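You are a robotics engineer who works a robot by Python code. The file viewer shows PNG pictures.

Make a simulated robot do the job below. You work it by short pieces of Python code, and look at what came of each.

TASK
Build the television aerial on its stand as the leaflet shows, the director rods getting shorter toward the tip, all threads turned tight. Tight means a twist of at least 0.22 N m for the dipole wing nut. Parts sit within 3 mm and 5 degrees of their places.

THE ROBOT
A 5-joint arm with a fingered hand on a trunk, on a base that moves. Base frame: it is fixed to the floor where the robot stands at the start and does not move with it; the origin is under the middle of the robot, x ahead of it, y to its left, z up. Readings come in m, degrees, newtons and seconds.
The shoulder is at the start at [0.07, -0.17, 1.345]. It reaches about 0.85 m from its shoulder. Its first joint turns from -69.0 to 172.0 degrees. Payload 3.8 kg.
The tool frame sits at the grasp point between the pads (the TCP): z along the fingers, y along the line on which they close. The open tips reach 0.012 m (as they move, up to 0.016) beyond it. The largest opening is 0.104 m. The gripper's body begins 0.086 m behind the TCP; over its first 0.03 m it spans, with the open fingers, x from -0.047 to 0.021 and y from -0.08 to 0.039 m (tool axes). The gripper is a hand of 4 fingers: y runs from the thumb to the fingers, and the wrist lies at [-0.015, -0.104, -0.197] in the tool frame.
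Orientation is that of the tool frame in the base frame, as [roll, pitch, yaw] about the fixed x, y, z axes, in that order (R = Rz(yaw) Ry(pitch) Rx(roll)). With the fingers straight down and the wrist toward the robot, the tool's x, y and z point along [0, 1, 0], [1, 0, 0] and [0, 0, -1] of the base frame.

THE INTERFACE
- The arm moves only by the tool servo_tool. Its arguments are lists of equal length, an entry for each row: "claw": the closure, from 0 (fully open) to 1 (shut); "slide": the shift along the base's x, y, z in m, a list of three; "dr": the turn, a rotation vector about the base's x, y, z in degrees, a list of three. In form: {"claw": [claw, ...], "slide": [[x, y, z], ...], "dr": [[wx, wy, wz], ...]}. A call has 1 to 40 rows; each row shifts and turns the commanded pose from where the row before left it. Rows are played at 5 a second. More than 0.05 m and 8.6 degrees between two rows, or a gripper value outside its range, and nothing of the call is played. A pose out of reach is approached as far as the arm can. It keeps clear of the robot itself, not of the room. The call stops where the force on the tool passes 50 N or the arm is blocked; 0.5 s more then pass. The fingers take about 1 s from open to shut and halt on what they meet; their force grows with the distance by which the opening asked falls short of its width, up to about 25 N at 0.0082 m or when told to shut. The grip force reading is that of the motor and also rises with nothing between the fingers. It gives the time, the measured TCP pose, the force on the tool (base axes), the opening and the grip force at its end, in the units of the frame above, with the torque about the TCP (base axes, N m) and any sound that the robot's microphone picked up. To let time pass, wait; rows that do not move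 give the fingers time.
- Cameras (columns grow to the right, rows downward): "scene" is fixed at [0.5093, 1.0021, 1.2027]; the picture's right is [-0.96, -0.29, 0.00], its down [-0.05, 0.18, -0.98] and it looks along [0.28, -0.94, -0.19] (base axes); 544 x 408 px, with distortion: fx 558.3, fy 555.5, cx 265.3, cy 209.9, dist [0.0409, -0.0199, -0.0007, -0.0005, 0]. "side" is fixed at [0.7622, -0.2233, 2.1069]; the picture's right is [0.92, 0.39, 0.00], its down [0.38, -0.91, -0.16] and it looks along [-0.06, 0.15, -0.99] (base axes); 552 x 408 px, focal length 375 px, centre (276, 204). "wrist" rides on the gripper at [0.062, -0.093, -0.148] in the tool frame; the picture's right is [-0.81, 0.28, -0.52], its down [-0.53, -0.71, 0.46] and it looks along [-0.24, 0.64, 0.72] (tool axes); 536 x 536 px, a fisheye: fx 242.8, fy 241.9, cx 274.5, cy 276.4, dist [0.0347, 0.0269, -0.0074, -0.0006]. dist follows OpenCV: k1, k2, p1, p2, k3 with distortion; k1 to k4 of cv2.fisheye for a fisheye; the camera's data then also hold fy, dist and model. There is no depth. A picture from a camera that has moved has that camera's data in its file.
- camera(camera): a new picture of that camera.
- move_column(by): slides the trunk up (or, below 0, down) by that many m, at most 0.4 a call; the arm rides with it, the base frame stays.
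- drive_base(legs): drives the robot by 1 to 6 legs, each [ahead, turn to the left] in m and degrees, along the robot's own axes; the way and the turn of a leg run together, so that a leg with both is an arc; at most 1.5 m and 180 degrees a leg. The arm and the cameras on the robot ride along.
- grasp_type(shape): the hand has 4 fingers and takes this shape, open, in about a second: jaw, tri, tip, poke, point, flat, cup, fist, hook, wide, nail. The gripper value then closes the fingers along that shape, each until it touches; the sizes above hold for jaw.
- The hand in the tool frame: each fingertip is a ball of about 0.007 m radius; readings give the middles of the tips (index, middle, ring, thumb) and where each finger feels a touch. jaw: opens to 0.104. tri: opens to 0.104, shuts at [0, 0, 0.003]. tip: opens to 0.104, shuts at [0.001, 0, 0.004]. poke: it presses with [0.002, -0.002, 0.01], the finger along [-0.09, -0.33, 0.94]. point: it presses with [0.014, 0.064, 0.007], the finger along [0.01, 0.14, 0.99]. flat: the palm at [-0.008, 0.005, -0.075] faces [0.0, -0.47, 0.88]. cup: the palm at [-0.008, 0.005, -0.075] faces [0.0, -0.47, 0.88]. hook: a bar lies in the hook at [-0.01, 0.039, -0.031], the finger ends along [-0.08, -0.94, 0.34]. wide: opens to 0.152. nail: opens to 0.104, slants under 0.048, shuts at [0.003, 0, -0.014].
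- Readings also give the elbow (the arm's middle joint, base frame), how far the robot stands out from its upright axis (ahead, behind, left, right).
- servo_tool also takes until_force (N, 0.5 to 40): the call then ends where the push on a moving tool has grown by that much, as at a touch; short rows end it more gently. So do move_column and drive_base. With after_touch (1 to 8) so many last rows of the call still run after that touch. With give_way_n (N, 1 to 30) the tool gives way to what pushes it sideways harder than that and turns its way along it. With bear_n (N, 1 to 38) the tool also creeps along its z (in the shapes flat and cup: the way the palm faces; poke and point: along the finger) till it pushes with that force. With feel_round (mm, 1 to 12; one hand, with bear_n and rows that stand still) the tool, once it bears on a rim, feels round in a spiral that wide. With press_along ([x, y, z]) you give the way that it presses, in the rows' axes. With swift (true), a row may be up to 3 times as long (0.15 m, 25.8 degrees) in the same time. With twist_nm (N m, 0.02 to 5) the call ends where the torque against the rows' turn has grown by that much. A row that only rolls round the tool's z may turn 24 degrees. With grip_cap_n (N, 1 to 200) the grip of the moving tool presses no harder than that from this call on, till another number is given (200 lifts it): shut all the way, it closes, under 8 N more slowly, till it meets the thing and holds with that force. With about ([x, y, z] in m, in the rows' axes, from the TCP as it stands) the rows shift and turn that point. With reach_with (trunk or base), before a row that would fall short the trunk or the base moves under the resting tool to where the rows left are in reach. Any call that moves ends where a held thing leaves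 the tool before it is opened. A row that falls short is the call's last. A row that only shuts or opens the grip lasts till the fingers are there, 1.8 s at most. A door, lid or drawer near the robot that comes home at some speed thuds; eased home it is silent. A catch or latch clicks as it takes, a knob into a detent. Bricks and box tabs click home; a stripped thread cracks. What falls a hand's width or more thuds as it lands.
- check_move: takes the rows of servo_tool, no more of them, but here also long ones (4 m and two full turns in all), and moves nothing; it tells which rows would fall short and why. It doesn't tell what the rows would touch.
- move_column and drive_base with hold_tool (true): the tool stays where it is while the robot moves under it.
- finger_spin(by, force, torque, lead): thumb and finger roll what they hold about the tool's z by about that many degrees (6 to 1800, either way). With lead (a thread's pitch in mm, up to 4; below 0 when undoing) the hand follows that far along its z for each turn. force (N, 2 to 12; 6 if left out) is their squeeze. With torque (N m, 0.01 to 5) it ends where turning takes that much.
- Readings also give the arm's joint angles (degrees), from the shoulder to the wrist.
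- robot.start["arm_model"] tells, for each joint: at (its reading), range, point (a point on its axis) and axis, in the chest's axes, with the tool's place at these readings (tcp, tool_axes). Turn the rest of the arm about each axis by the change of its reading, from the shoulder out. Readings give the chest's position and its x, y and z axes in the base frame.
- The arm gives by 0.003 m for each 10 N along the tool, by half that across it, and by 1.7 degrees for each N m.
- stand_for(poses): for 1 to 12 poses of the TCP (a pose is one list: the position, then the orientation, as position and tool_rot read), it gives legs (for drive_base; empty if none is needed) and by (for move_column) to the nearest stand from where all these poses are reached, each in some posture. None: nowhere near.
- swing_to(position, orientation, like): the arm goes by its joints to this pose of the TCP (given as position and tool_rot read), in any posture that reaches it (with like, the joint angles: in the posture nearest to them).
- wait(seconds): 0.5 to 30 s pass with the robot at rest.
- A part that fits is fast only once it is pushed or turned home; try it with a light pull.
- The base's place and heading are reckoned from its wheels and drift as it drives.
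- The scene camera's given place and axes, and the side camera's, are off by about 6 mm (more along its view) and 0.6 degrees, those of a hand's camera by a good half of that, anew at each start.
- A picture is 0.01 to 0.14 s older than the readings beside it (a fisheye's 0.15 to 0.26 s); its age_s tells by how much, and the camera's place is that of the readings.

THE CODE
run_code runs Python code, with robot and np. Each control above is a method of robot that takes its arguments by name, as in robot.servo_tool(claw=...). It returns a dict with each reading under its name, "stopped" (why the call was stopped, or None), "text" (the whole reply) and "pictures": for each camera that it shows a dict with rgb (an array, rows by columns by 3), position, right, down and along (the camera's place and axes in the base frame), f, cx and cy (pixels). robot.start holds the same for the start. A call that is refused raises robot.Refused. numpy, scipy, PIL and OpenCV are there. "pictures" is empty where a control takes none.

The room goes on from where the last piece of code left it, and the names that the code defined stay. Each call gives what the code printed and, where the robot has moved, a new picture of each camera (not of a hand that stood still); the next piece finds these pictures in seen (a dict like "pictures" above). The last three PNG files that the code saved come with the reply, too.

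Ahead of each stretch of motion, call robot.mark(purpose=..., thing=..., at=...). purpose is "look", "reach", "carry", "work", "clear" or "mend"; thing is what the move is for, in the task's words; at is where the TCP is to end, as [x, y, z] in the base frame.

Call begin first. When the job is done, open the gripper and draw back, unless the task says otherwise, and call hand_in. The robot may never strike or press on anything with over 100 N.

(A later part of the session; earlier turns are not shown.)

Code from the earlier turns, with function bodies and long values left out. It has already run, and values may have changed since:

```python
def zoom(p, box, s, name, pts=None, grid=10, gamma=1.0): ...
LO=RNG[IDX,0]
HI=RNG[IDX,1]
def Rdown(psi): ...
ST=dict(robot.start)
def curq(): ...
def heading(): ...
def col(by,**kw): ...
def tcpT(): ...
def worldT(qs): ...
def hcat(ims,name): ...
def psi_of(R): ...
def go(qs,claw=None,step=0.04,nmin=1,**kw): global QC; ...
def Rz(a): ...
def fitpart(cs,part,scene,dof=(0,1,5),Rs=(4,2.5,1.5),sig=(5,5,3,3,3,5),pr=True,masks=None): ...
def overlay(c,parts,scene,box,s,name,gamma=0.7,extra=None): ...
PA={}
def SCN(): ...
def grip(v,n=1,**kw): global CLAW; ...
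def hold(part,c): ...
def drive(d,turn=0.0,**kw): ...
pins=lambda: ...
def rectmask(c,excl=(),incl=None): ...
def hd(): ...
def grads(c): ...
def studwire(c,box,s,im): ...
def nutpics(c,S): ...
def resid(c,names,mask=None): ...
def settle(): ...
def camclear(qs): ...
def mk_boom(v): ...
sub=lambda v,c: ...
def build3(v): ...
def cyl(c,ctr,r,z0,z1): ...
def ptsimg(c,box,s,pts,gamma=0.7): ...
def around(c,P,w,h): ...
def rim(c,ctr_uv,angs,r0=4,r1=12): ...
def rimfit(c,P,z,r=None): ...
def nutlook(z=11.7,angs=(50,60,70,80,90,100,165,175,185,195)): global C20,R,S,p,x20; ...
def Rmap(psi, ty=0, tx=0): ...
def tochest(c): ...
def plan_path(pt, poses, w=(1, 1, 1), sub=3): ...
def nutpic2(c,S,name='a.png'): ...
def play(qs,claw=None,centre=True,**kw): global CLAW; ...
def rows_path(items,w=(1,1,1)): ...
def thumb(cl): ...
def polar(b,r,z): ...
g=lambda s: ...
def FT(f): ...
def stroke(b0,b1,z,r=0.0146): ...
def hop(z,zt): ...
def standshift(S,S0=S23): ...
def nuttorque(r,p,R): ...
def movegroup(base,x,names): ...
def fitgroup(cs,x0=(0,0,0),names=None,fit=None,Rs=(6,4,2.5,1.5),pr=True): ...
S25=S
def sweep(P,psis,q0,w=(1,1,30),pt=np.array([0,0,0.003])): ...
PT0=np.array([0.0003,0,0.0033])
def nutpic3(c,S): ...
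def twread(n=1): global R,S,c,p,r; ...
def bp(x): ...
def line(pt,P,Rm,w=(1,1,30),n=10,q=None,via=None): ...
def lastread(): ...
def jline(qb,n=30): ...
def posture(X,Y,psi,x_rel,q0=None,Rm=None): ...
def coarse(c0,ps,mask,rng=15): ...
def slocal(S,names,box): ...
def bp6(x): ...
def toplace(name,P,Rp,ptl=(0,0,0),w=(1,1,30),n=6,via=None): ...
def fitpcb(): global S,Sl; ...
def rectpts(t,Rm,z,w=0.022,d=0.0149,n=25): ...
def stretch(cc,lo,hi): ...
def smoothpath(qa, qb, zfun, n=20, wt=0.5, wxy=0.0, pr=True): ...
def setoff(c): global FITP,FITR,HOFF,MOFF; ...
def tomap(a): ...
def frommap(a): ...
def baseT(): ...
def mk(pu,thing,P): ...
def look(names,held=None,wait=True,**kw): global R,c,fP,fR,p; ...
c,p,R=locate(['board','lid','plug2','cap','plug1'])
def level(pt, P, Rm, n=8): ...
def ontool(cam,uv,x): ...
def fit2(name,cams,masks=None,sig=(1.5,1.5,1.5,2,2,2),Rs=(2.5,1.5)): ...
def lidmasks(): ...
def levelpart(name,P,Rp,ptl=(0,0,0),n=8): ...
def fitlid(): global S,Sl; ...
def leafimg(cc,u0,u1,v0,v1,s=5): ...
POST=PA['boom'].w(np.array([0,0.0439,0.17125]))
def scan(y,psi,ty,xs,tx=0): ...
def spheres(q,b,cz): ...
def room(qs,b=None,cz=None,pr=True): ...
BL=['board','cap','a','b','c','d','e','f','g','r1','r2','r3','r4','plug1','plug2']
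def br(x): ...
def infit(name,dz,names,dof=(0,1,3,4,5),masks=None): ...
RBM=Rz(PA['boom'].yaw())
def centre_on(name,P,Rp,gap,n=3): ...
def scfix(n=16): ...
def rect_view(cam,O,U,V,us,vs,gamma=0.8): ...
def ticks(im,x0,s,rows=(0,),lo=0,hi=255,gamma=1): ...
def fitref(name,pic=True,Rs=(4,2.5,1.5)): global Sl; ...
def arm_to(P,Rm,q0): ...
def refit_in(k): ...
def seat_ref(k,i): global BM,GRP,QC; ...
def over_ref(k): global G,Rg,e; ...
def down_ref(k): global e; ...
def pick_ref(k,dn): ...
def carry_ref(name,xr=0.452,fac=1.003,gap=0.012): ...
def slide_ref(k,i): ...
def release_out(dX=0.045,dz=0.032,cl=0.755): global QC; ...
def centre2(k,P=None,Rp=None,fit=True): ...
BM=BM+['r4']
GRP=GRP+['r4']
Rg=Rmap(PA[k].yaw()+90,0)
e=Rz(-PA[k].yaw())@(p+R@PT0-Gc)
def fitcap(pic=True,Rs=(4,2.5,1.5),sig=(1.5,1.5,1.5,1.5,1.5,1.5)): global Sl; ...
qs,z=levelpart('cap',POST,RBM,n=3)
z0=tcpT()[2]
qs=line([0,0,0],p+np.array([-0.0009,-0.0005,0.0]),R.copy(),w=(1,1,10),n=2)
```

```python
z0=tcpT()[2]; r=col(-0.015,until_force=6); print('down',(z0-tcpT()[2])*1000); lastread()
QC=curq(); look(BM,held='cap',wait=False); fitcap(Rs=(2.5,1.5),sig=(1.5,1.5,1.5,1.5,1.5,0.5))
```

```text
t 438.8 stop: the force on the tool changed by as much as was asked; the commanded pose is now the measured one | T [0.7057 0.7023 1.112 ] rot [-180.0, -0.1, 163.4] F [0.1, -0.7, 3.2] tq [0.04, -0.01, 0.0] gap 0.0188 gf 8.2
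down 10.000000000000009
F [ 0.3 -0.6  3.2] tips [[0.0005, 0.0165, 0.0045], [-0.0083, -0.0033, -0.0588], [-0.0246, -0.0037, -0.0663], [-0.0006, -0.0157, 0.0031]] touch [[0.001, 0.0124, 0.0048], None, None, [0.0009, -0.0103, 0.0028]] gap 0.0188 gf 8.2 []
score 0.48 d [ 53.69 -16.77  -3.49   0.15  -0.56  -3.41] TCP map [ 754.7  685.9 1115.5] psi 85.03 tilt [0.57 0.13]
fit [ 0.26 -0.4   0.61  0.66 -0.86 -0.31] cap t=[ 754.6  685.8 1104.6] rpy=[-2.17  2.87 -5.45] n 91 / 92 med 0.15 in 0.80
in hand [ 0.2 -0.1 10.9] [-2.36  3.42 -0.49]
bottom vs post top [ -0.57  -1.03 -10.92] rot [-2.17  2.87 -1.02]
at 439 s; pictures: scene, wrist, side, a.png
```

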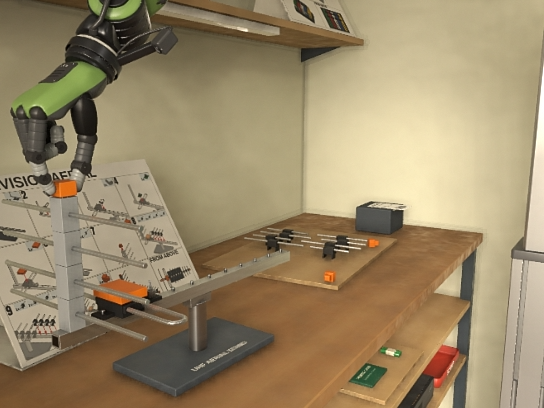

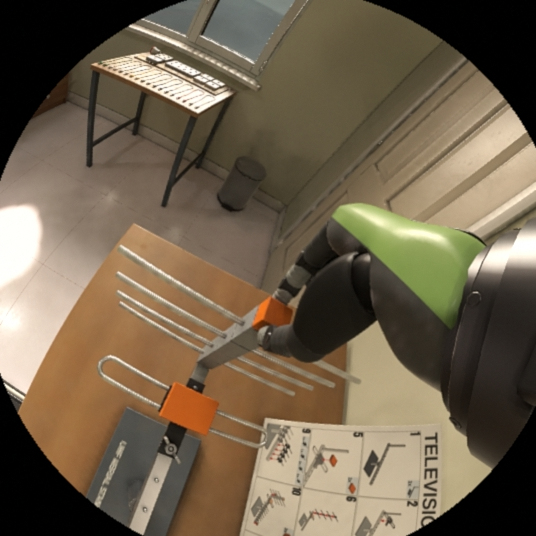

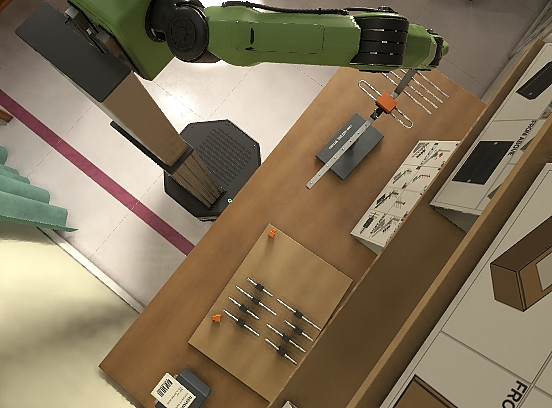

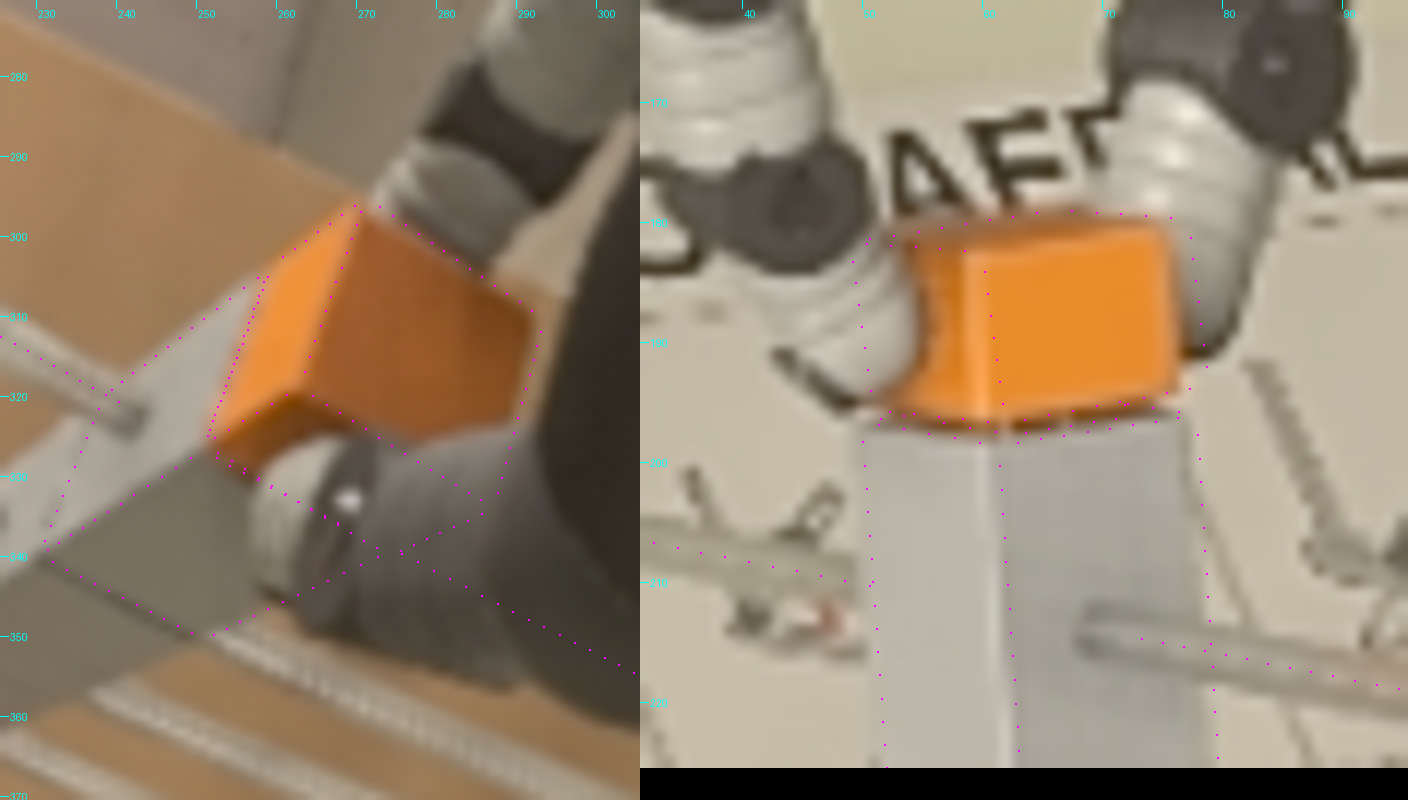

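```python
mk('work','orange cap',p-[0,0,0.002])
grip(1.0,1,grip_cap_n=20); lastread()
z0=tcpT()[2]; r=col(-0.008,until_force=12); print('down',(z0-tcpT()[2])*1000); lastread()
S=scfix(16); standshift(S,S25); zoom(S,(30,160,100,230),10,'a.png')
```

```text
t 439.5 stop: None | T [0.7083 0.703  1.1113] rot [179.8, -0.1, 162.8] F [2.9, -2.9, 3.9] tq [-0.03, 0.01, -0.28] gap 0.0225 gf 20.1
tips [[0.0115, 0.014, 0.0034], [-0.0094, -0.002, -0.0579], [-0.0246, -0.0037, -0.0651], [0.002, -0.015, 0.0021]] touch [[0.0107, 0.011, 0.0036], None, None, [0.0017, -0.0112, 0.0031]]
F [ 1.6 -0.5  2.7] tips [[0.0115, 0.014, 0.0034], [-0.0094, -0.002, -0.0579], [-0.0246, -0.0037, -0.0651], [0.002, -0.015, 0.0021]] touch [[0.0107, 0.011, 0.0036], None, None, [0.0017, -0.0112, 0.0031]] gap 0.0225 gf 20.1 []
t 440.6 stop: the force on the tool changed by as much as was asked; the commanded pose is now the measured one | T [0.7065 0.7036 1.1113] rot [179.7, -0.1, 163.0] F [0.2, -3.3, 6.0] tq [-0.03, 0.02, -0.02] gap 0.0187 gf 20.4
down 0.0
F [ 1.1 -3.1  6. ] tips [[0.0066, 0.0148, 0.0038], [-0.0094, -0.002, -0.0579], [-0.0253, -0.0039, -0.0651], [0.0008, -0.0157, 0.003]] touch [[0.006, 0.0111, 0.0035], None, None, [0.0014, -0.011, 0.003]] gap 0.0187 gf 20.4 ['heard: snap']
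shift px (post top, stand plate, boom tip, box) [[-0.03, -0.01], [-0.06, 0.02], [0.04, 0.18], [0.26, 0.18]]
at 441 s; pictures: scene, wrist, side, a.png
```

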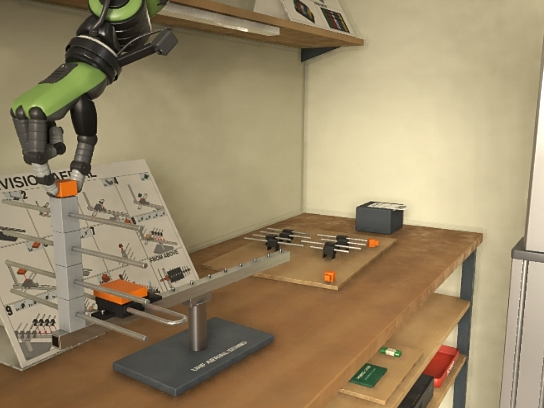

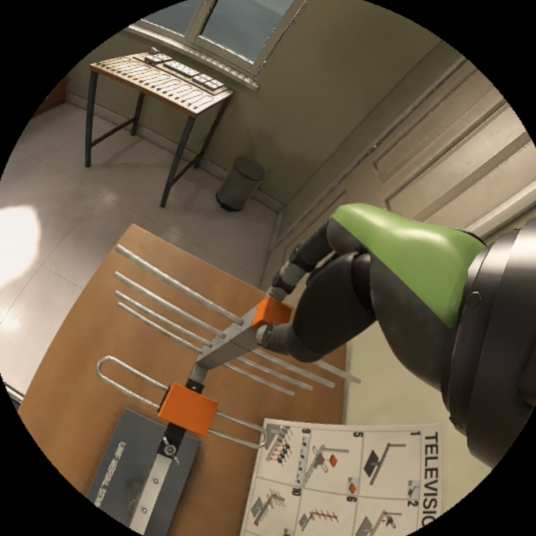

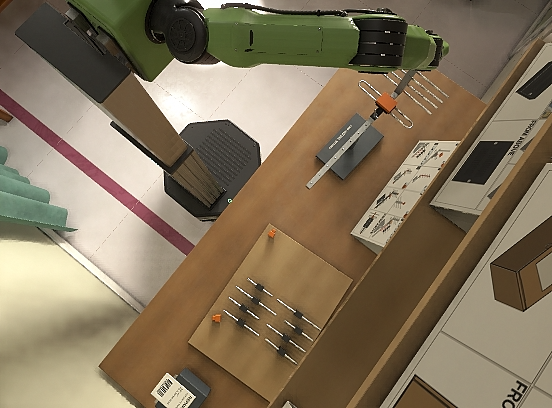

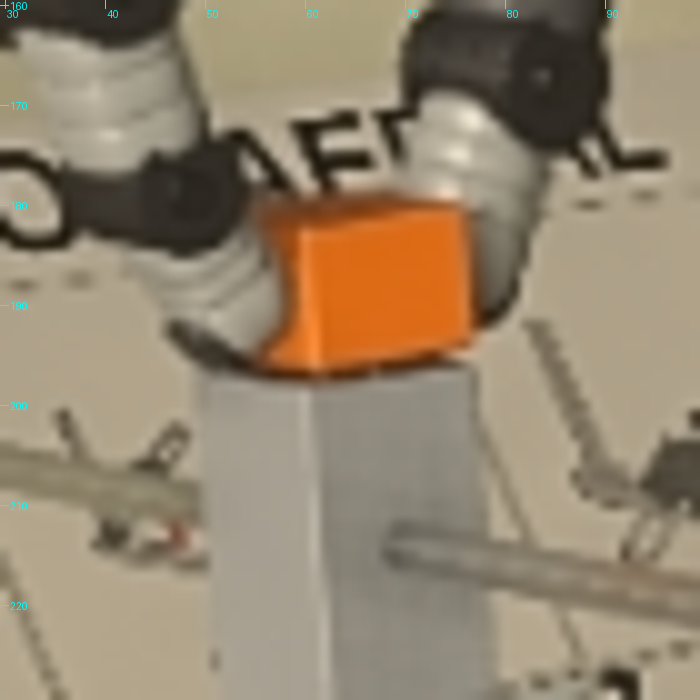

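```python
QC=curq()
print(LO,HI)
for n in 'abcdefgh': print(PA[n].info())
print(PA['stand'].info()); print({k:type(v) for k,v in vars(PA['stand']).items()})
```

```text
[ -66.  -23.    2. -115. -172.] [170. 147. 144. 115. 172.]
a t=[ 797.6 -102.3  835.8] rpy=[0.   0.   4.26]
b t=[ 813.8 -143.   835.8] rpy=[0.   0.   4.14]
c t=[ 799.  -186.8  835.8] rpy=[0.   0.   4.73]
d t=[ 820.2 -227.5  835.8] rpy=[0.   0.   4.22]
e t=[950.6 -91.1 835.8] rpy=[0.   0.   4.19]
f t=[ 980.7 -131.9  835.8] rpy=[0.   0.   4.23]
g t=[ 967.8 -174.9  835.8] rpy=[0.   0.   4.21]
h t=[ 978.9 -214.7  835.8] rpy=[0.   0.   2.95]
stand t=[751.9 643.1 944.3] rpy=[ 0.    0.   -4.42]
{'name': <class 'str'>, 't': <class 'numpy.ndarray'>, 'R': <class 'numpy.ndarray'>, 'boxes': <class 'list'>, 'rods': <class 'list'>, 'segs': <class 'list'>, 'circs': <class 'list'>, 'tags': <class 'NoneType'>, '_sel': <class 'list'>}
at 441 s; pictures: none, as the robot has not moved
```

```python
print(PA['stand'].boxes); print(PA['e'].boxes,PA['e'].rods)
for y in (-0.49,-0.58,-0.72):
    for psi in (-90,90):
        for ty in ((0,24) if psi==90 else (0,-24)):
            scan(y,psi,ty,[-0.3,-0.15,0.0,0.1,0.2,0.3,0.4])
```

```text
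[array([-0.0646,  0.0646, -0.2775, -0.0607, -0.1151, -0.1046])]
[array([-0.0126,  0.0126, -0.0091,  0.0091,  0.0133,  0.0262]), array([-0.0126, -0.01  , -0.0091,  0.0091,  0.    ,  0.0133]), array([ 0.01  ,  0.0126, -0.0091,  0.0091,  0.    ,  0.0133])] [array([-0.085 ,  0.    ,  0.024 , -0.0126,  0.    ,  0.024 ,  0.0025]), array([0.0126, 0.    , 0.024 , 0.085 , 0.    , 0.024 , 0.0025])]
y -0.49 psi -90 lean 0 0
y -0.49 psi -90 lean -24 0
y -0.49 psi 90 lean 0 0
    x -0.3 [([127, 147, 21, -111, -147], -0.423)]
    x 0.1 [([-53, 47, 72, 18, 47], -0.615)]
    x 0.2 [([-53, 59, 85, 5, 59], -0.566)]
    x 0.3 [([-53, 77, 95, -5, 77], -0.496)]
    x 0.4 [([-53, 98, 96, -6, 98], -0.421)]
y -0.49 psi 90 lean 24 0
    x 0.0 [([-65, 53, 58, 56, 66], -0.533)]
    x 0.1 [([-62, 60, 67, 45, 74], -0.531)]
    x 0.2 [([-58, 69, 75, 36, 83], -0.507)]
    x 0.3 [([-54, 81, 80, 30, 95], -0.458)]
    x 0.4 [([-49, 95, 80, 29, 110], -0.381)]
y -0.58 psi -90 lean 0 0
    x 0.4 [([53, 40, 19, -109, 140], -0.408)]
y -0.58 psi -90 lean -24 0
y -0.58 psi 90 lean 0 0
    x 0.2 [([-53, 67, 70, 20, 67], -0.536)]
    x 0.3 [([-53, 81, 77, 13, 81], -0.478)]
    x 0.4 [([-53, 98, 78, 12, 98], -0.403)]
y -0.58 psi 90 lean 24 0
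    x -0.15 [([-65, 54, 4, 109, 66], -0.349)]
    x 0.0 [([-62, 60, 37, 75, 73], -0.468)]
    x 0.1 [([-59, 66, 48, 62, 80], -0.477)]
    x 0.2 [([-56, 75, 56, 54, 89], -0.456)]
    x 0.3 [([-52, 85, 60, 49, 100], -0.406)]
    x 0.4 [([-36, 126, 2, 111, 143], 0.116), ([-48, 98, 59, 50, 113], -0.318)]
y -0.72 psi -90 lean 0 0
y -0.72 psi -90 lean -24 0
y -0.72 psi 90 lean 0 0
    x 0.0 [([-53, 65, 12, 78, 65], -0.4)]
    x 0.2 [([-53, 79, 40, 50, 79], -0.414)]
    x 0.3 [([-53, 90, 43, 47, 90], -0.357), ([127, 67, 22, -112, -67], 0.032)]
    x 0.4 [([-53, 115, 5, 85, 115], -0.057), ([-53, 105, 36, 54, 105], -0.244)]
y -0.72 psi 90 lean 24 0
at 441 s; pictures: none, as the robot has not moved
```

```python
print('base map',baseT(),hd(),heading())
for n in 'ebgdhcfa':
    G=PA[n].w([0,0,0.0205]); print(n)
    for xr in (0.05,0.10,0.15,0.2):
        q,z,d,xy=posture(G[0],G[1],0,xr,q0=[-53,70,50,40,70],Rm=Rmap(PA[n].yaw()+90,0))
        if q is None: print('   ',xr,'none'); continue
        b=baseT()+[0,d,0]; m=room(q,b=b,cz=G[2]-z+0.12,pr=False)
        print('   ',xr,np.round(q),'z',round(z,3),'baseY',round(b[1],3),'xy',np.round(xy,3),'chest',round(G[2]-z,3),{k:round(float(v),3) for k,v in m.items()})
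```

```text
base map [0.2318 0.1646 1.4339] 89.7820412707025 93.28981175327854
e
    0.05 [-54.  69.  20.  73.  65.] z -0.41 baseY -0.138 xy [ 0.05 -0.72] chest 1.266 {'shelf': 0.074, 'leaf': 0.264, 'wall': 0.376, 'back': 0.141}
    0.1 [-54.  72.  28.  65.  68.] z -0.419 baseY -0.188 xy [ 0.1  -0.72] chest 1.275 {'shelf': 0.066, 'leaf': 0.264, 'wall': 0.374, 'back': 0.14}
    0.15 [-54.  76.  34.  59.  72.] z -0.415 baseY -0.238 xy [ 0.15 -0.72] chest 1.271 {'shelf': 0.062, 'leaf': 0.264, 'wall': 0.342, 'back': 0.14}
    0.2 [-54.  80.  38.  55.  77.] z -0.4 baseY -0.288 xy [ 0.2  -0.72] chest 1.257 {'shelf': 0.061, 'leaf': 0.264, 'wall': 0.314, 'back': 0.14}
b
    0.05 [-55.  54.  52.  41.  51.] z -0.569 baseY -0.191 xy [ 0.05  -0.583] chest 1.426 {'shelf': 0.112, 'leaf': 0.357, 'wall': 0.295, 'back': 0.277}
    0.1 [-55.  58.  58.  35.  55.] z -0.562 baseY -0.241 xy [ 0.1   -0.583] chest 1.418 {'shelf': 0.107, 'leaf': 0.357, 'wall': 0.262, 'back': 0.277}
    0.15 [-54.  63.  64.  29.  59.] z -0.548 baseY -0.291 xy [ 0.15  -0.583] chest 1.404 {'shelf': 0.102, 'leaf': 0.357, 'wall': 0.232, 'back': 0.277}
    0.2 [-54.  69.  69.  24.  65.] z -0.527 baseY -0.341 xy [ 0.2   -0.583] chest 1.384 {'shelf': 0.098, 'leaf': 0.357, 'wall': 0.207, 'back': 0.277}
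g
    0.05 [-54.  72.  12.  80.  68.] z -0.362 baseY -0.222 xy [ 0.05  -0.737] chest 1.219 {'shelf': 0.084, 'leaf': 0.344, 'wall': 0.292, 'back': 0.123}
    0.1 [-54.  74.  21.  71.  71.] z -0.381 baseY -0.272 xy [ 0.1   -0.737] chest 1.238 {'shelf': 0.073, 'leaf': 0.344, 'wall': 0.292, 'back': 0.123}
    0.15 [-54.  78.  28.  65.  74.] z -0.381 baseY -0.322 xy [ 0.15  -0.737] chest 1.237 {'shelf': 0.068, 'leaf': 0.344, 'wall': 0.269, 'back': 0.123}
    0.2 [-53.  82.  32.  61.  79.] z -0.368 baseY -0.372 xy [ 0.2   -0.737] chest 1.224 {'shelf': 0.066, 'leaf': 0.344, 'wall': 0.24, 'back': 0.123}
d
    0.05 [-55.  55.  51.  43.  51.] z -0.564 baseY -0.275 xy [ 0.05 -0.59] chest 1.421 {'shelf': 0.108, 'leaf': 0.43, 'wall': 0.213, 'back': 0.27}
    0.1 [-55.  59.  57.  36.  55.] z -0.557 baseY -0.325 xy [ 0.1  -0.59] chest 1.414 {'shelf': 0.103, 'leaf': 0.43, 'wall': 0.18, 'back': 0.27}
    0.15 [-54.  64.  63.  30.  60.] z -0.544 baseY -0.375 xy [ 0.15 -0.59] chest 1.4 {'shelf': 0.098, 'leaf': 0.43, 'wall': 0.15, 'back': 0.27}
    0.2 [-54.  69.  68.  25.  66.] z -0.524 baseY -0.425 xy [ 0.2  -0.59] chest 1.38 {'shelf': 0.094, 'leaf': 0.43, 'wall': 0.125, 'back': 0.27}
h
    0.05 [-54.  74.   6.  86.  71.] z -0.322 baseY -0.262 xy [ 0.05  -0.749] chest 1.179 {'shelf': 0.095, 'leaf': 0.382, 'wall': 0.252, 'back': 0.114}
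    0.1 [-54.  76.  17.  75.  73.] z -0.356 baseY -0.312 xy [ 0.1   -0.749] chest 1.212 {'shelf': 0.079, 'leaf': 0.382, 'wall': 0.252, 'back': 0.114}
    0.15 [-53.  79.  24.  68.  77.] z -0.36 baseY -0.362 xy [ 0.15  -0.749] chest 1.216 {'shelf': 0.073, 'leaf': 0.382, 'wall': 0.235, 'back': 0.114}
    0.2 [-53.  83.  28.  64.  81.] z -0.347 baseY -0.412 xy [ 0.2   -0.749] chest 1.204 {'shelf': 0.071, 'leaf': 0.382, 'wall': 0.206, 'back': 0.114}
c
    0.05 [-55.  53.  54.  39.  49.] z -0.577 baseY -0.235 xy [ 0.05  -0.569] chest 1.433 {'shelf': 0.12, 'leaf': 0.402, 'wall': 0.246, 'back': 0.291}
    0.1 [-55.  57.  61.  33.  53.] z -0.569 baseY -0.285 xy [ 0.1   -0.569] chest 1.425 {'shelf': 0.115, 'leaf': 0.401, 'wall': 0.213, 'back': 0.291}
    0.15 [-55.  62.  67.  27.  58.] z -0.554 baseY -0.335 xy [ 0.15  -0.569] chest 1.41 {'shelf': 0.11, 'leaf': 0.401, 'wall': 0.184, 'back': 0.291}
    0.2 [-54.  68.  72.  22.  64.] z -0.533 baseY -0.385 xy [ 0.2   -0.569] chest 1.39 {'shelf': 0.105, 'leaf': 0.401, 'wall': 0.159, 'back': 0.29}
f
    0.05 [-54.  76.   1.  92.  72.] z -0.293 baseY -0.179 xy [ 0.05 -0.75] chest 1.15 {'shelf': 0.103, 'leaf': 0.3, 'wall': 0.335, 'back': 0.11}
    0.1 [-54.  76.  15.  78.  73.] z -0.344 baseY -0.229 xy [ 0.1  -0.75] chest 1.2 {'shelf': 0.082, 'leaf': 0.3, 'wall': 0.335, 'back': 0.11}
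    0.15 [-54.  80.  22.  71.  76.] z -0.349 baseY -0.279 xy [ 0.15 -0.75] chest 1.205 {'shelf': 0.075, 'leaf': 0.3, 'wall': 0.321, 'back': 0.11}
    0.2 [-53.  84.  26.  66.  81.] z -0.337 baseY -0.329 xy [ 0.2  -0.75] chest 1.194 {'shelf': 0.073, 'leaf': 0.3, 'wall': 0.292, 'back': 0.11}
a
    0.05 [-55.  53.  55.  39.  49.] z -0.579 baseY -0.15 xy [ 0.05  -0.567] chest 1.436 {'shelf': 0.122, 'leaf': 0.33, 'wall': 0.329, 'back': 0.293}
    0.1 [-55.  57.  61.  32.  53.] z -0.571 baseY -0.2 xy [ 0.1   -0.567] chest 1.427 {'shelf': 0.117, 'leaf': 0.33, 'wall': 0.296, 'back': 0.293}
    0.15 [-55.  62.  67.  26.  58.] z -0.556 baseY -0.25 xy [ 0.15  -0.567] chest 1.412 {'shelf': 0.111, 'leaf': 0.33, 'wall': 0.267, 'back': 0.293}
    0.2 [-54.  67.  72.  21.  64.] z -0.535 baseY -0.3 xy [ 0.2   -0.567] chest 1.391 {'shelf': 0.107, 'leaf': 0.33, 'wall': 0.242, 'back': 0.293}
at 441 s; pictures: none, as the robot has not moved
```

```python
PA['cap'].t=np.array([POST[0],POST[1],1.1040]); PA['cap'].R=RBM.copy(); PA['cap'].inhand=None
mk('clear','orange cap',tomap(tcpT())+[0,0,0.03])
grip(0.72,1,grip_cap_n=8); col(0.034)
look(BM); S=scfix(24); standshift(S,S25)
hcat([overlay(c,[PA['cap'],PA['r4']],SCN(),around(c,PA['cap'].t,80,80),8,None),zoom(S,(35,165,95,225),11,None)],'a.png')
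print(len(PA['boom'].boxes),PA['boom'].boxes,len(PA['boom'].rods),PA['boom'].circs)
```

```text
t 442.4 stop: None | T [0.7069 0.7053 1.1098] rot [179.7, -0.1, 163.1] F [0.1, 0.7, -0.7] tq [-0.01, 0.0, 0.01] gap 0.0287 gf 0.0
tips [[0.0054, 0.0194, 0.005], [-0.0093, -0.0025, -0.0563], [-0.0252, -0.0059, -0.0641], [0.0012, -0.022, 0.003]] touch None
t 443.4 stop: None | T [0.7068 0.7049 1.143 ] rot [179.8, -0.1, 163.1] F [0.8, -0.4, 0.1] tq [0.0, 0.03, 0.01] gap 0.0287 gf 0.0
score 0.50 d [ 53.22 -17.63  -1.91   0.11  -0.41  -3.27] TCP map [ 756.4  687.7 1148.1] psi 84.89 tilt [0.6  0.28]
shift px (post top, stand plate, boom tip, box) [[0.04, -0.02], [-0.06, 0.02], [0.02, 0.15], [0.26, 0.19]]
2 [array([-0.0089,  0.0089, -0.4041,  0.0665, -0.0171,  0.    ]), array([-0.0061,  0.0061,  0.0378,  0.05  ,  0.    ,  0.1712])] 0 []
at 444 s; pictures: scene, wrist, side, a.png
```

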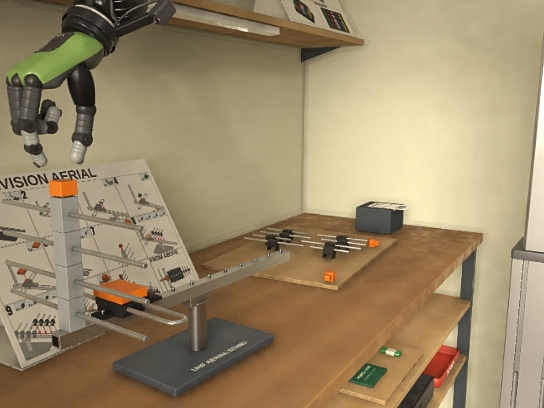

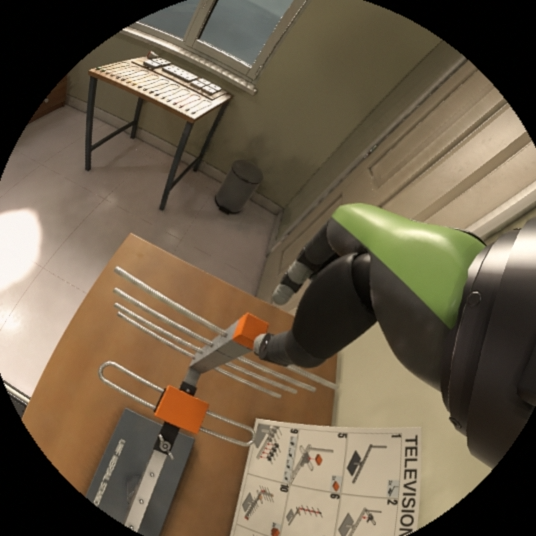

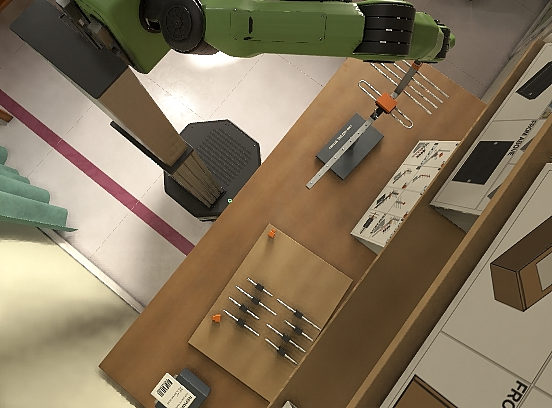

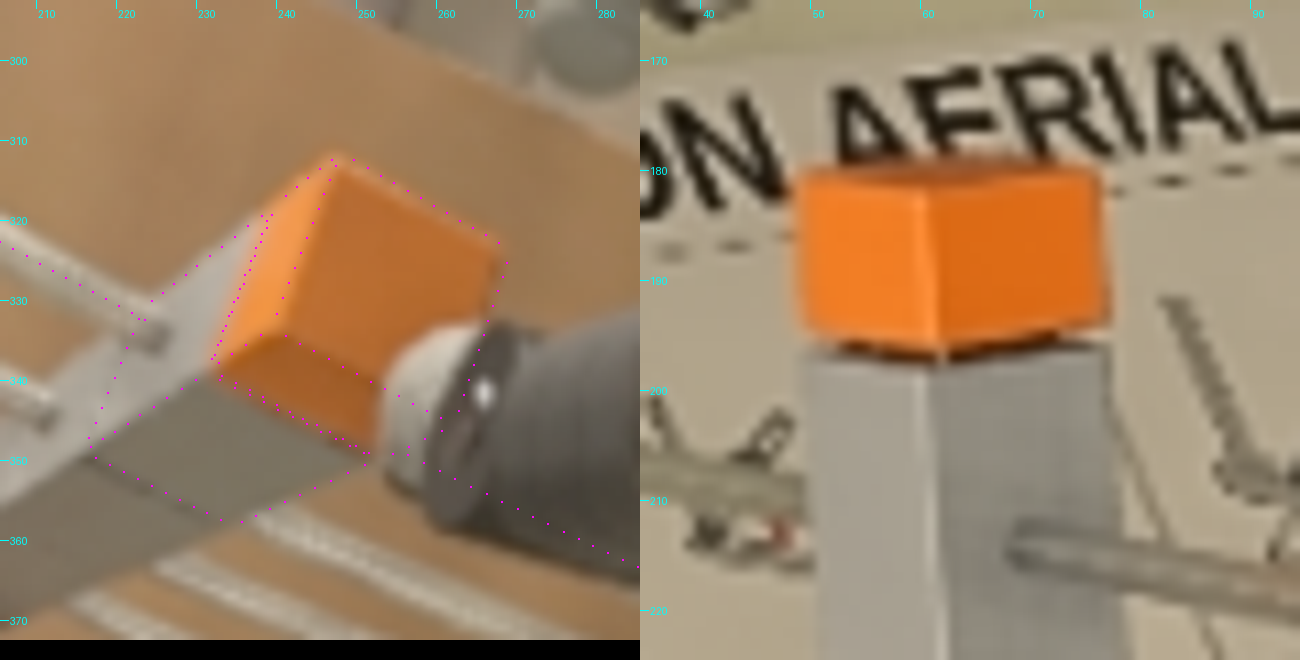

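```python
BM=BM+['cap']; GRP=GRP+['cap']
LEN=dict(e=170,b=160,g=150,d=140,h=130,c=120,f=110,a=100); PIN=dict(e=0,b=1,g=2,d=3,h=4,c=5,f=6,a=7)
DZ=0.0207; CLD=0.78
def dname(k): return 'director rod %d mm'%LEN[k]
def over_dir(k,xr,zmin=0.895):
    global G,Rg
    G=PA[k].w([0,0,DZ]); Rg=Rmap(PA[k].yaw()+90,0); mk('reach',dname(k),G)
    q0=[-54,70,30,60,68] if G[0]>0.9 else [-55,55,52,41,51]
    q,z,d,xy=posture(G[0],G[1],0,xr,q0=q0,Rm=Rg); assert baseT()[1]+d>-0.30
    need=G[2]+0.042-(ST['chest position'][2]+z+0.005); print('need up',round(need,3))
    if need>0.004: col(min(need,ST['trunk travel left (down, up)'][1]-0.002))
    if abs(d)>0.02: drive(d*0.99)
    q,z,xy=arm_to(G,Rg,q0); qs=jline(q,20); Wq=worldT(qs)
    if Wq[:,2].min()<Wq[-1,2]-0.003:
        zc=ST['chest position'][2]; qs=smoothpath(QC,q,lambda t:z-0.001,pr=False); Wq=worldT(qs)
    m=room(qs); print(np.round(q),np.round(Wq[::4],3).tolist())
    assert m['shelf']>0.025 and Wq[:,2].min()>zmin-0.005
    r=go(qs,claw=CLD,step=0.035); assert r['stopped'] is None
    look([n for n in BL if n!=k]); fitpart([c],PA[k],SCN(),sig=(3,3,1,1,1,3),Rs=(4,2.5,1.5))
    G=PA[k].w([0,0,DZ]); Rg=Rmap(PA[k].yaw()+90,0)
    print('err',np.round((p+R@PT0-G)*1000,1)); lastread(); overlay(c,[PA[n] for n in BL],SCN(),around(c,G,200,200),4,'a.png')
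print(BL)
k='d'; over_dir(k,0.04)
```

```text
['board', 'a', 'b', 'c', 'd', 'e', 'f', 'g', 'plug1', 'plug2']
need up -0.005
t 447.0 stop: None | T [0.7291 0.2761 1.1453] rot [179.7, 0.0, 163.3] F [-1.0, -0.2, -0.1] tq [0.01, -0.02, 0.0] gap 0.0286 gf 0.0
base T [ 0.2414 -0.2808  1.4677] heading 93.62
room {'shelf': 0.035, 'leaf': 0.184, 'wall': 0.218, 'back': 0.22}
[-55.  54.  50.  43.  50.] [[0.729, 0.276, 1.145], [0.798, 0.204, 1.104], [0.846, 0.115, 1.055], [0.869, 0.014, 1.002], [0.862, -0.095, 0.948], [0.824, -0.204, 0.898]]
centred by [ 0.7 -0.  -0.9]
t 451.4 stop: None | T [ 0.8239 -0.2018  0.8984] rot [-179.9, 0.3, 172.6] F [-0.5, 0.5, -0.2] tq [-0.02, 0.03, -0.02] gap 0.0236 gf 0.0
score 0.54 d [ -4.84 -23.09   0.89  -0.12  -0.08  -3.82] TCP map [ 813.5 -225.5  904.7] psi 93.80 tilt [ 0.41 -0.25]
fit [-0.02 -0.23 -0.53] d t=[ 820.2 -227.7  835.8] rpy=[0.   0.   3.69] n 120 / 137 med 0.18 in 0.83
err [-6.9  2.2 44.9]
F [-0.2  0.2 -0.2] tips [[0.0008, 0.0194, 0.0038], [-0.0092, -0.003, -0.0466], [-0.025, -0.0066, -0.055], [0.001, -0.0192, 0.0026]] touch None gap 0.0236 gf 0.1 []
at 452 s; pictures: scene, wrist, side, a.png
```

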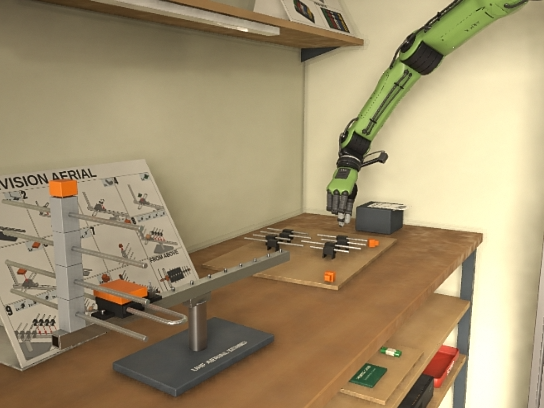

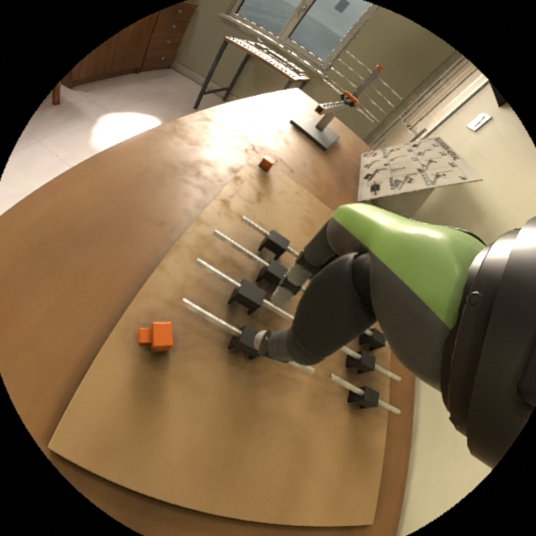

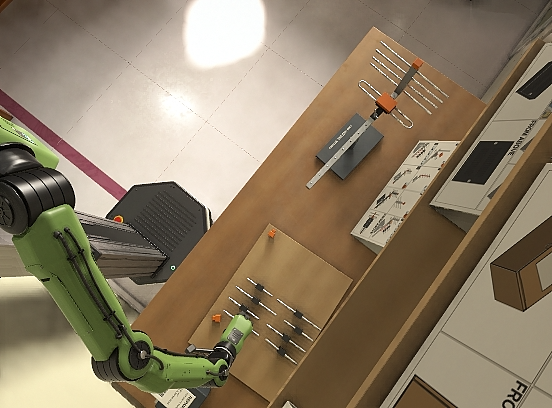

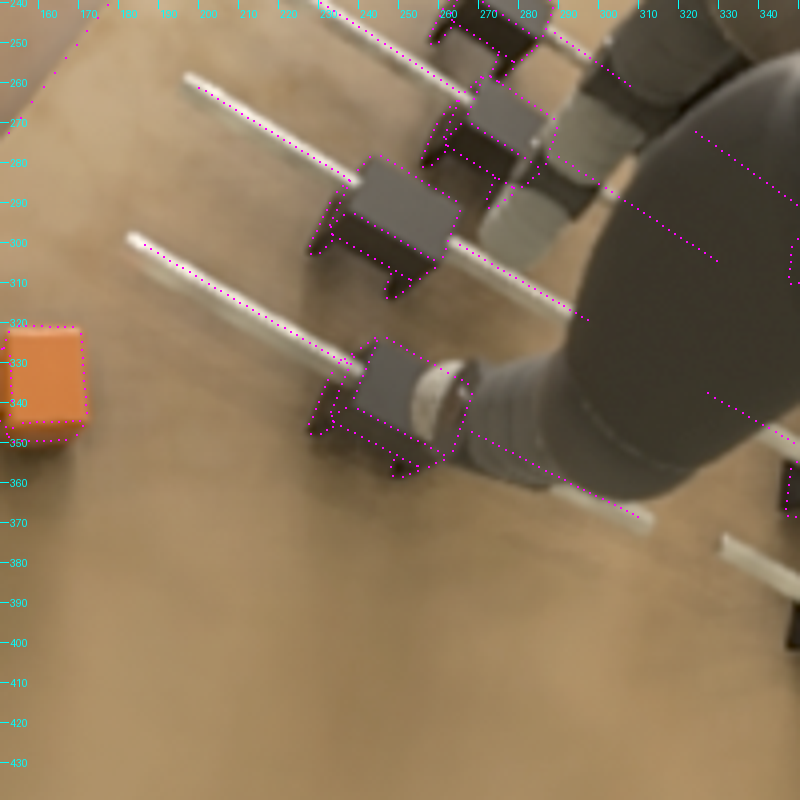

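```python
def down_dir(k,gap=0.016):
    global e
    qs,z=level(PT0,G,Rg,n=3); assert z-G[2]>0.016; go(qs,nmin=2)
    if z-G[2]-gap>0.004: col(-(z-G[2]-gap))
    look(BL); e=Rz(-PA[k].yaw())@(p+R@PT0-G); print('err',np.round(e*1000,1),'dpsi',round(psi_of(R)-PA[k].yaw()-90,2))
    overlay(c,[PA[n] for n in BL],SCN(),around(c,G,120,120),7,'a.png')
down_dir(k)
zoom(c,(215,255,285,345),10,'b.png',gamma=0.5)
```

```text
t 452.7 stop: None | T [ 0.8303 -0.2054  0.9048] rot [179.6, -0.1, 172.5] F [-0.2, -0.2, 0.0] tq [0.02, -0.03, -0.03] gap 0.0236 gf 0.1
joints off plan [ 0.1219 -0.0728 -0.1461 -0.0171 -0.5189]
t 453.6 stop: None | T [ 0.8318 -0.2053  0.8668] rot [179.6, -0.1, 172.5] F [0.6, -0.5, 0.4] tq [0.02, 0.03, -0.05] gap 0.0236 gf 0.0
score 0.50 d [ -6.56 -23.33  -1.27  -0.06   0.01  -3.87] TCP map [ 819.8 -228.6  875.3] psi 93.79 tilt [0.15 0.18]
err [-0.8 -0.8 15.5] dpsi 0.1
at 454 s; pictures: scene, wrist, side, a.png, b.png
```

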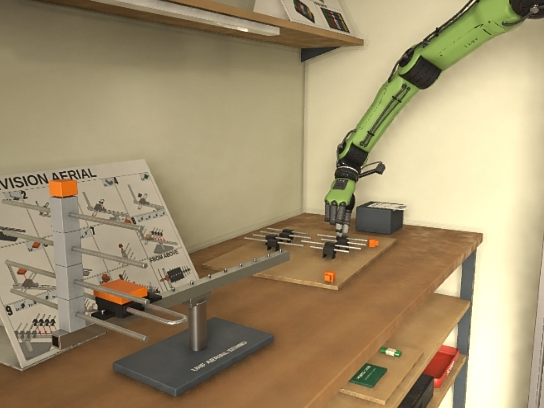

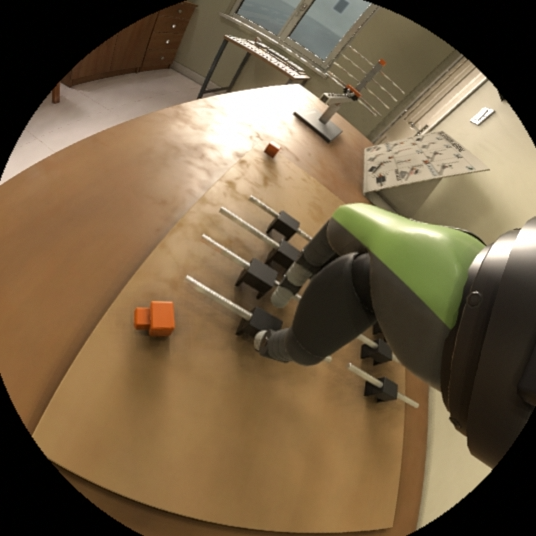

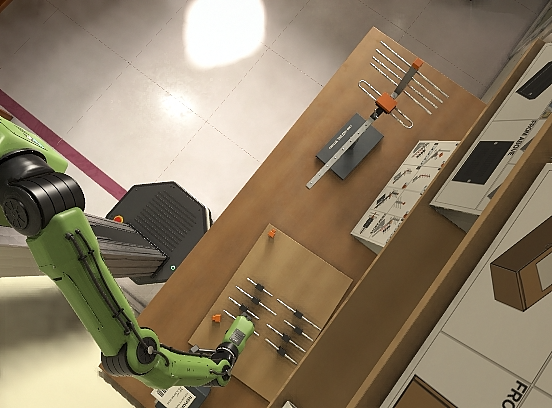

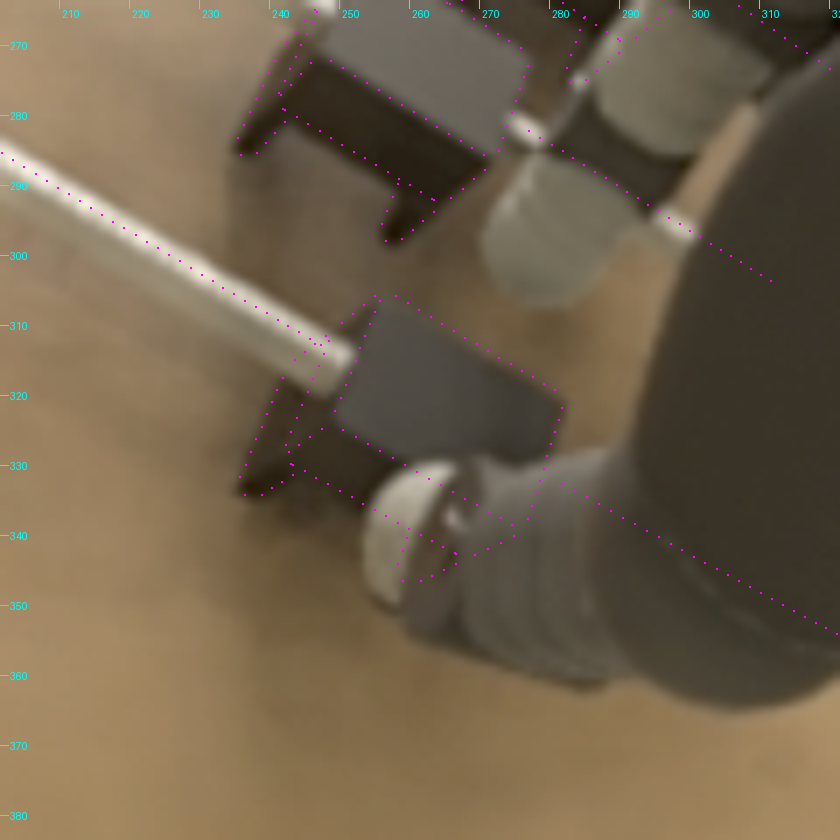

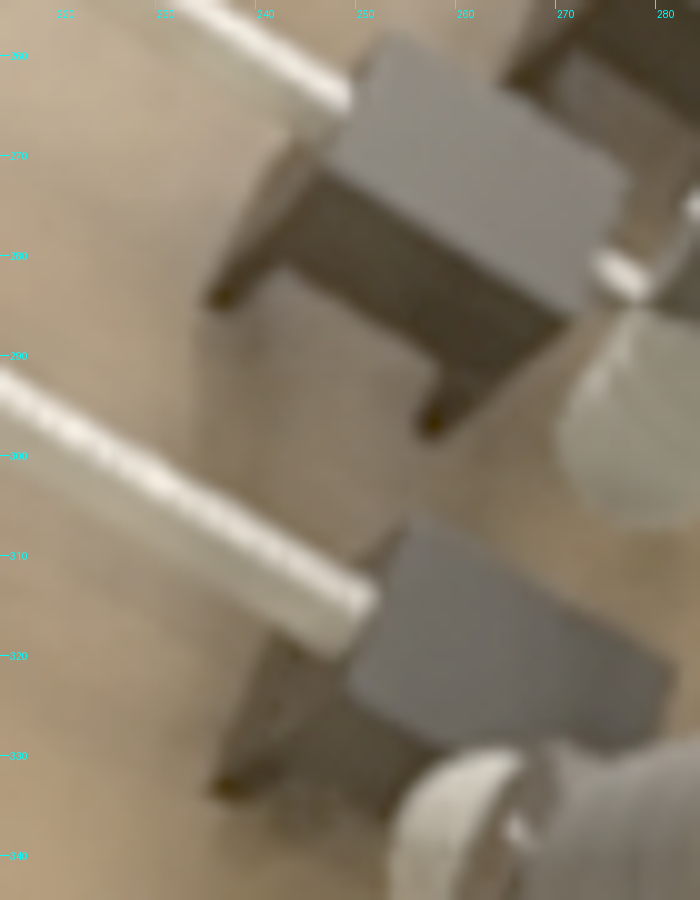

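```python
THM=[[(252,324),(290,322),(296,300),(340,300),(345,370),(252,360)]]
def pick_dir(k,lift=0.045):
    r=col(-(e[2]+0.0002),until_force=3); print(r['stopped'])
    grip(0.92,2,grip_cap_n=8); assert 0.012<ST['finger_gap']<0.0205
    mk('carry',dname(k),pins()[2+PIN[k]]+[0,0,0.007])
    col(min(lift,ST['trunk travel left (down, up)'][1]-0.002))
    BL.remove(k); PA[k].inhand=(np.array([0.0003,0,0.0238]),Rdown(90).T); look(BL,held=k); lastread()
    fitpart([c],PA[k],SCN(),dof=(0,1,2,3,4,5),sig=(1.5,0.3,1,1,2,2),Rs=(3,2,1.5),masks=[rectmask(c,excl=THM)]); hold(PA[k],c)
    overlay(c,[PA[k]],SCN(),around(c,PA[k].t+[0,0,0.015],160,120),6,'a.png')
pick_dir(k)
```

```text
t 455.6 stop: None | T [ 0.8305 -0.2043  0.8538] rot [179.6, 0.0, 172.5] F [0.3, -0.5, 0.2] tq [-0.01, -0.02, 0.06] gap 0.0236 gf 0.0
None
t 456.9 stop: None | T [ 0.8303 -0.2043  0.8539] rot [179.6, 0.0, 172.5] F [0.2, 0.5, -0.1] tq [0.01, -0.02, 0.05] gap 0.0135 gf 8.4
tips [[0.0005, 0.0125, 0.0043], [-0.0073, -0.0028, -0.0522], [-0.0246, -0.0069, -0.061], [-0.0005, -0.0146, 0.0031]] touch [[0.0014, 0.0088, 0.0044], None, None, [0.0002, -0.01, 0.0033]]
t 458.1 stop: None | T [ 0.8312 -0.2032  0.8973] rot [179.6, 0.0, 172.4] F [0.2, 0.8, -1.0] tq [0.02, 0.0, -0.01] gap 0.0135 gf 7.8
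score 0.52 d [ -5.64 -23.17  -0.91   0.06   0.    -3.84] TCP map [ 820.3 -228.1  904.4] psi 93.78 tilt [0.18 0.23]
F [-0.3  0.3 -0.5] tips [[0.0005, 0.0125, 0.0043], [-0.0078, -0.0027, -0.0594], [-0.0256, -0.0045, -0.0664], [-0.0005, -0.0146, 0.0031]] touch [[0.0013, 0.008, 0.0043], None, None, [0.0004, -0.0101, 0.0032]] gap 0.0135 gf 8.6 []
fit [ 1.1   0.06 -2.28 -3.87  0.82  0.87] d t=[ 821.1 -228.   878.3] rpy=[-3.58  0.91  4.62] n 131 / 158 med 0.15 in 0.87
in hand [-0.8 -0.  26.1] [-3.79  1.1   0.84]
at 459 s; pictures: scene, wrist, side, a.png
```

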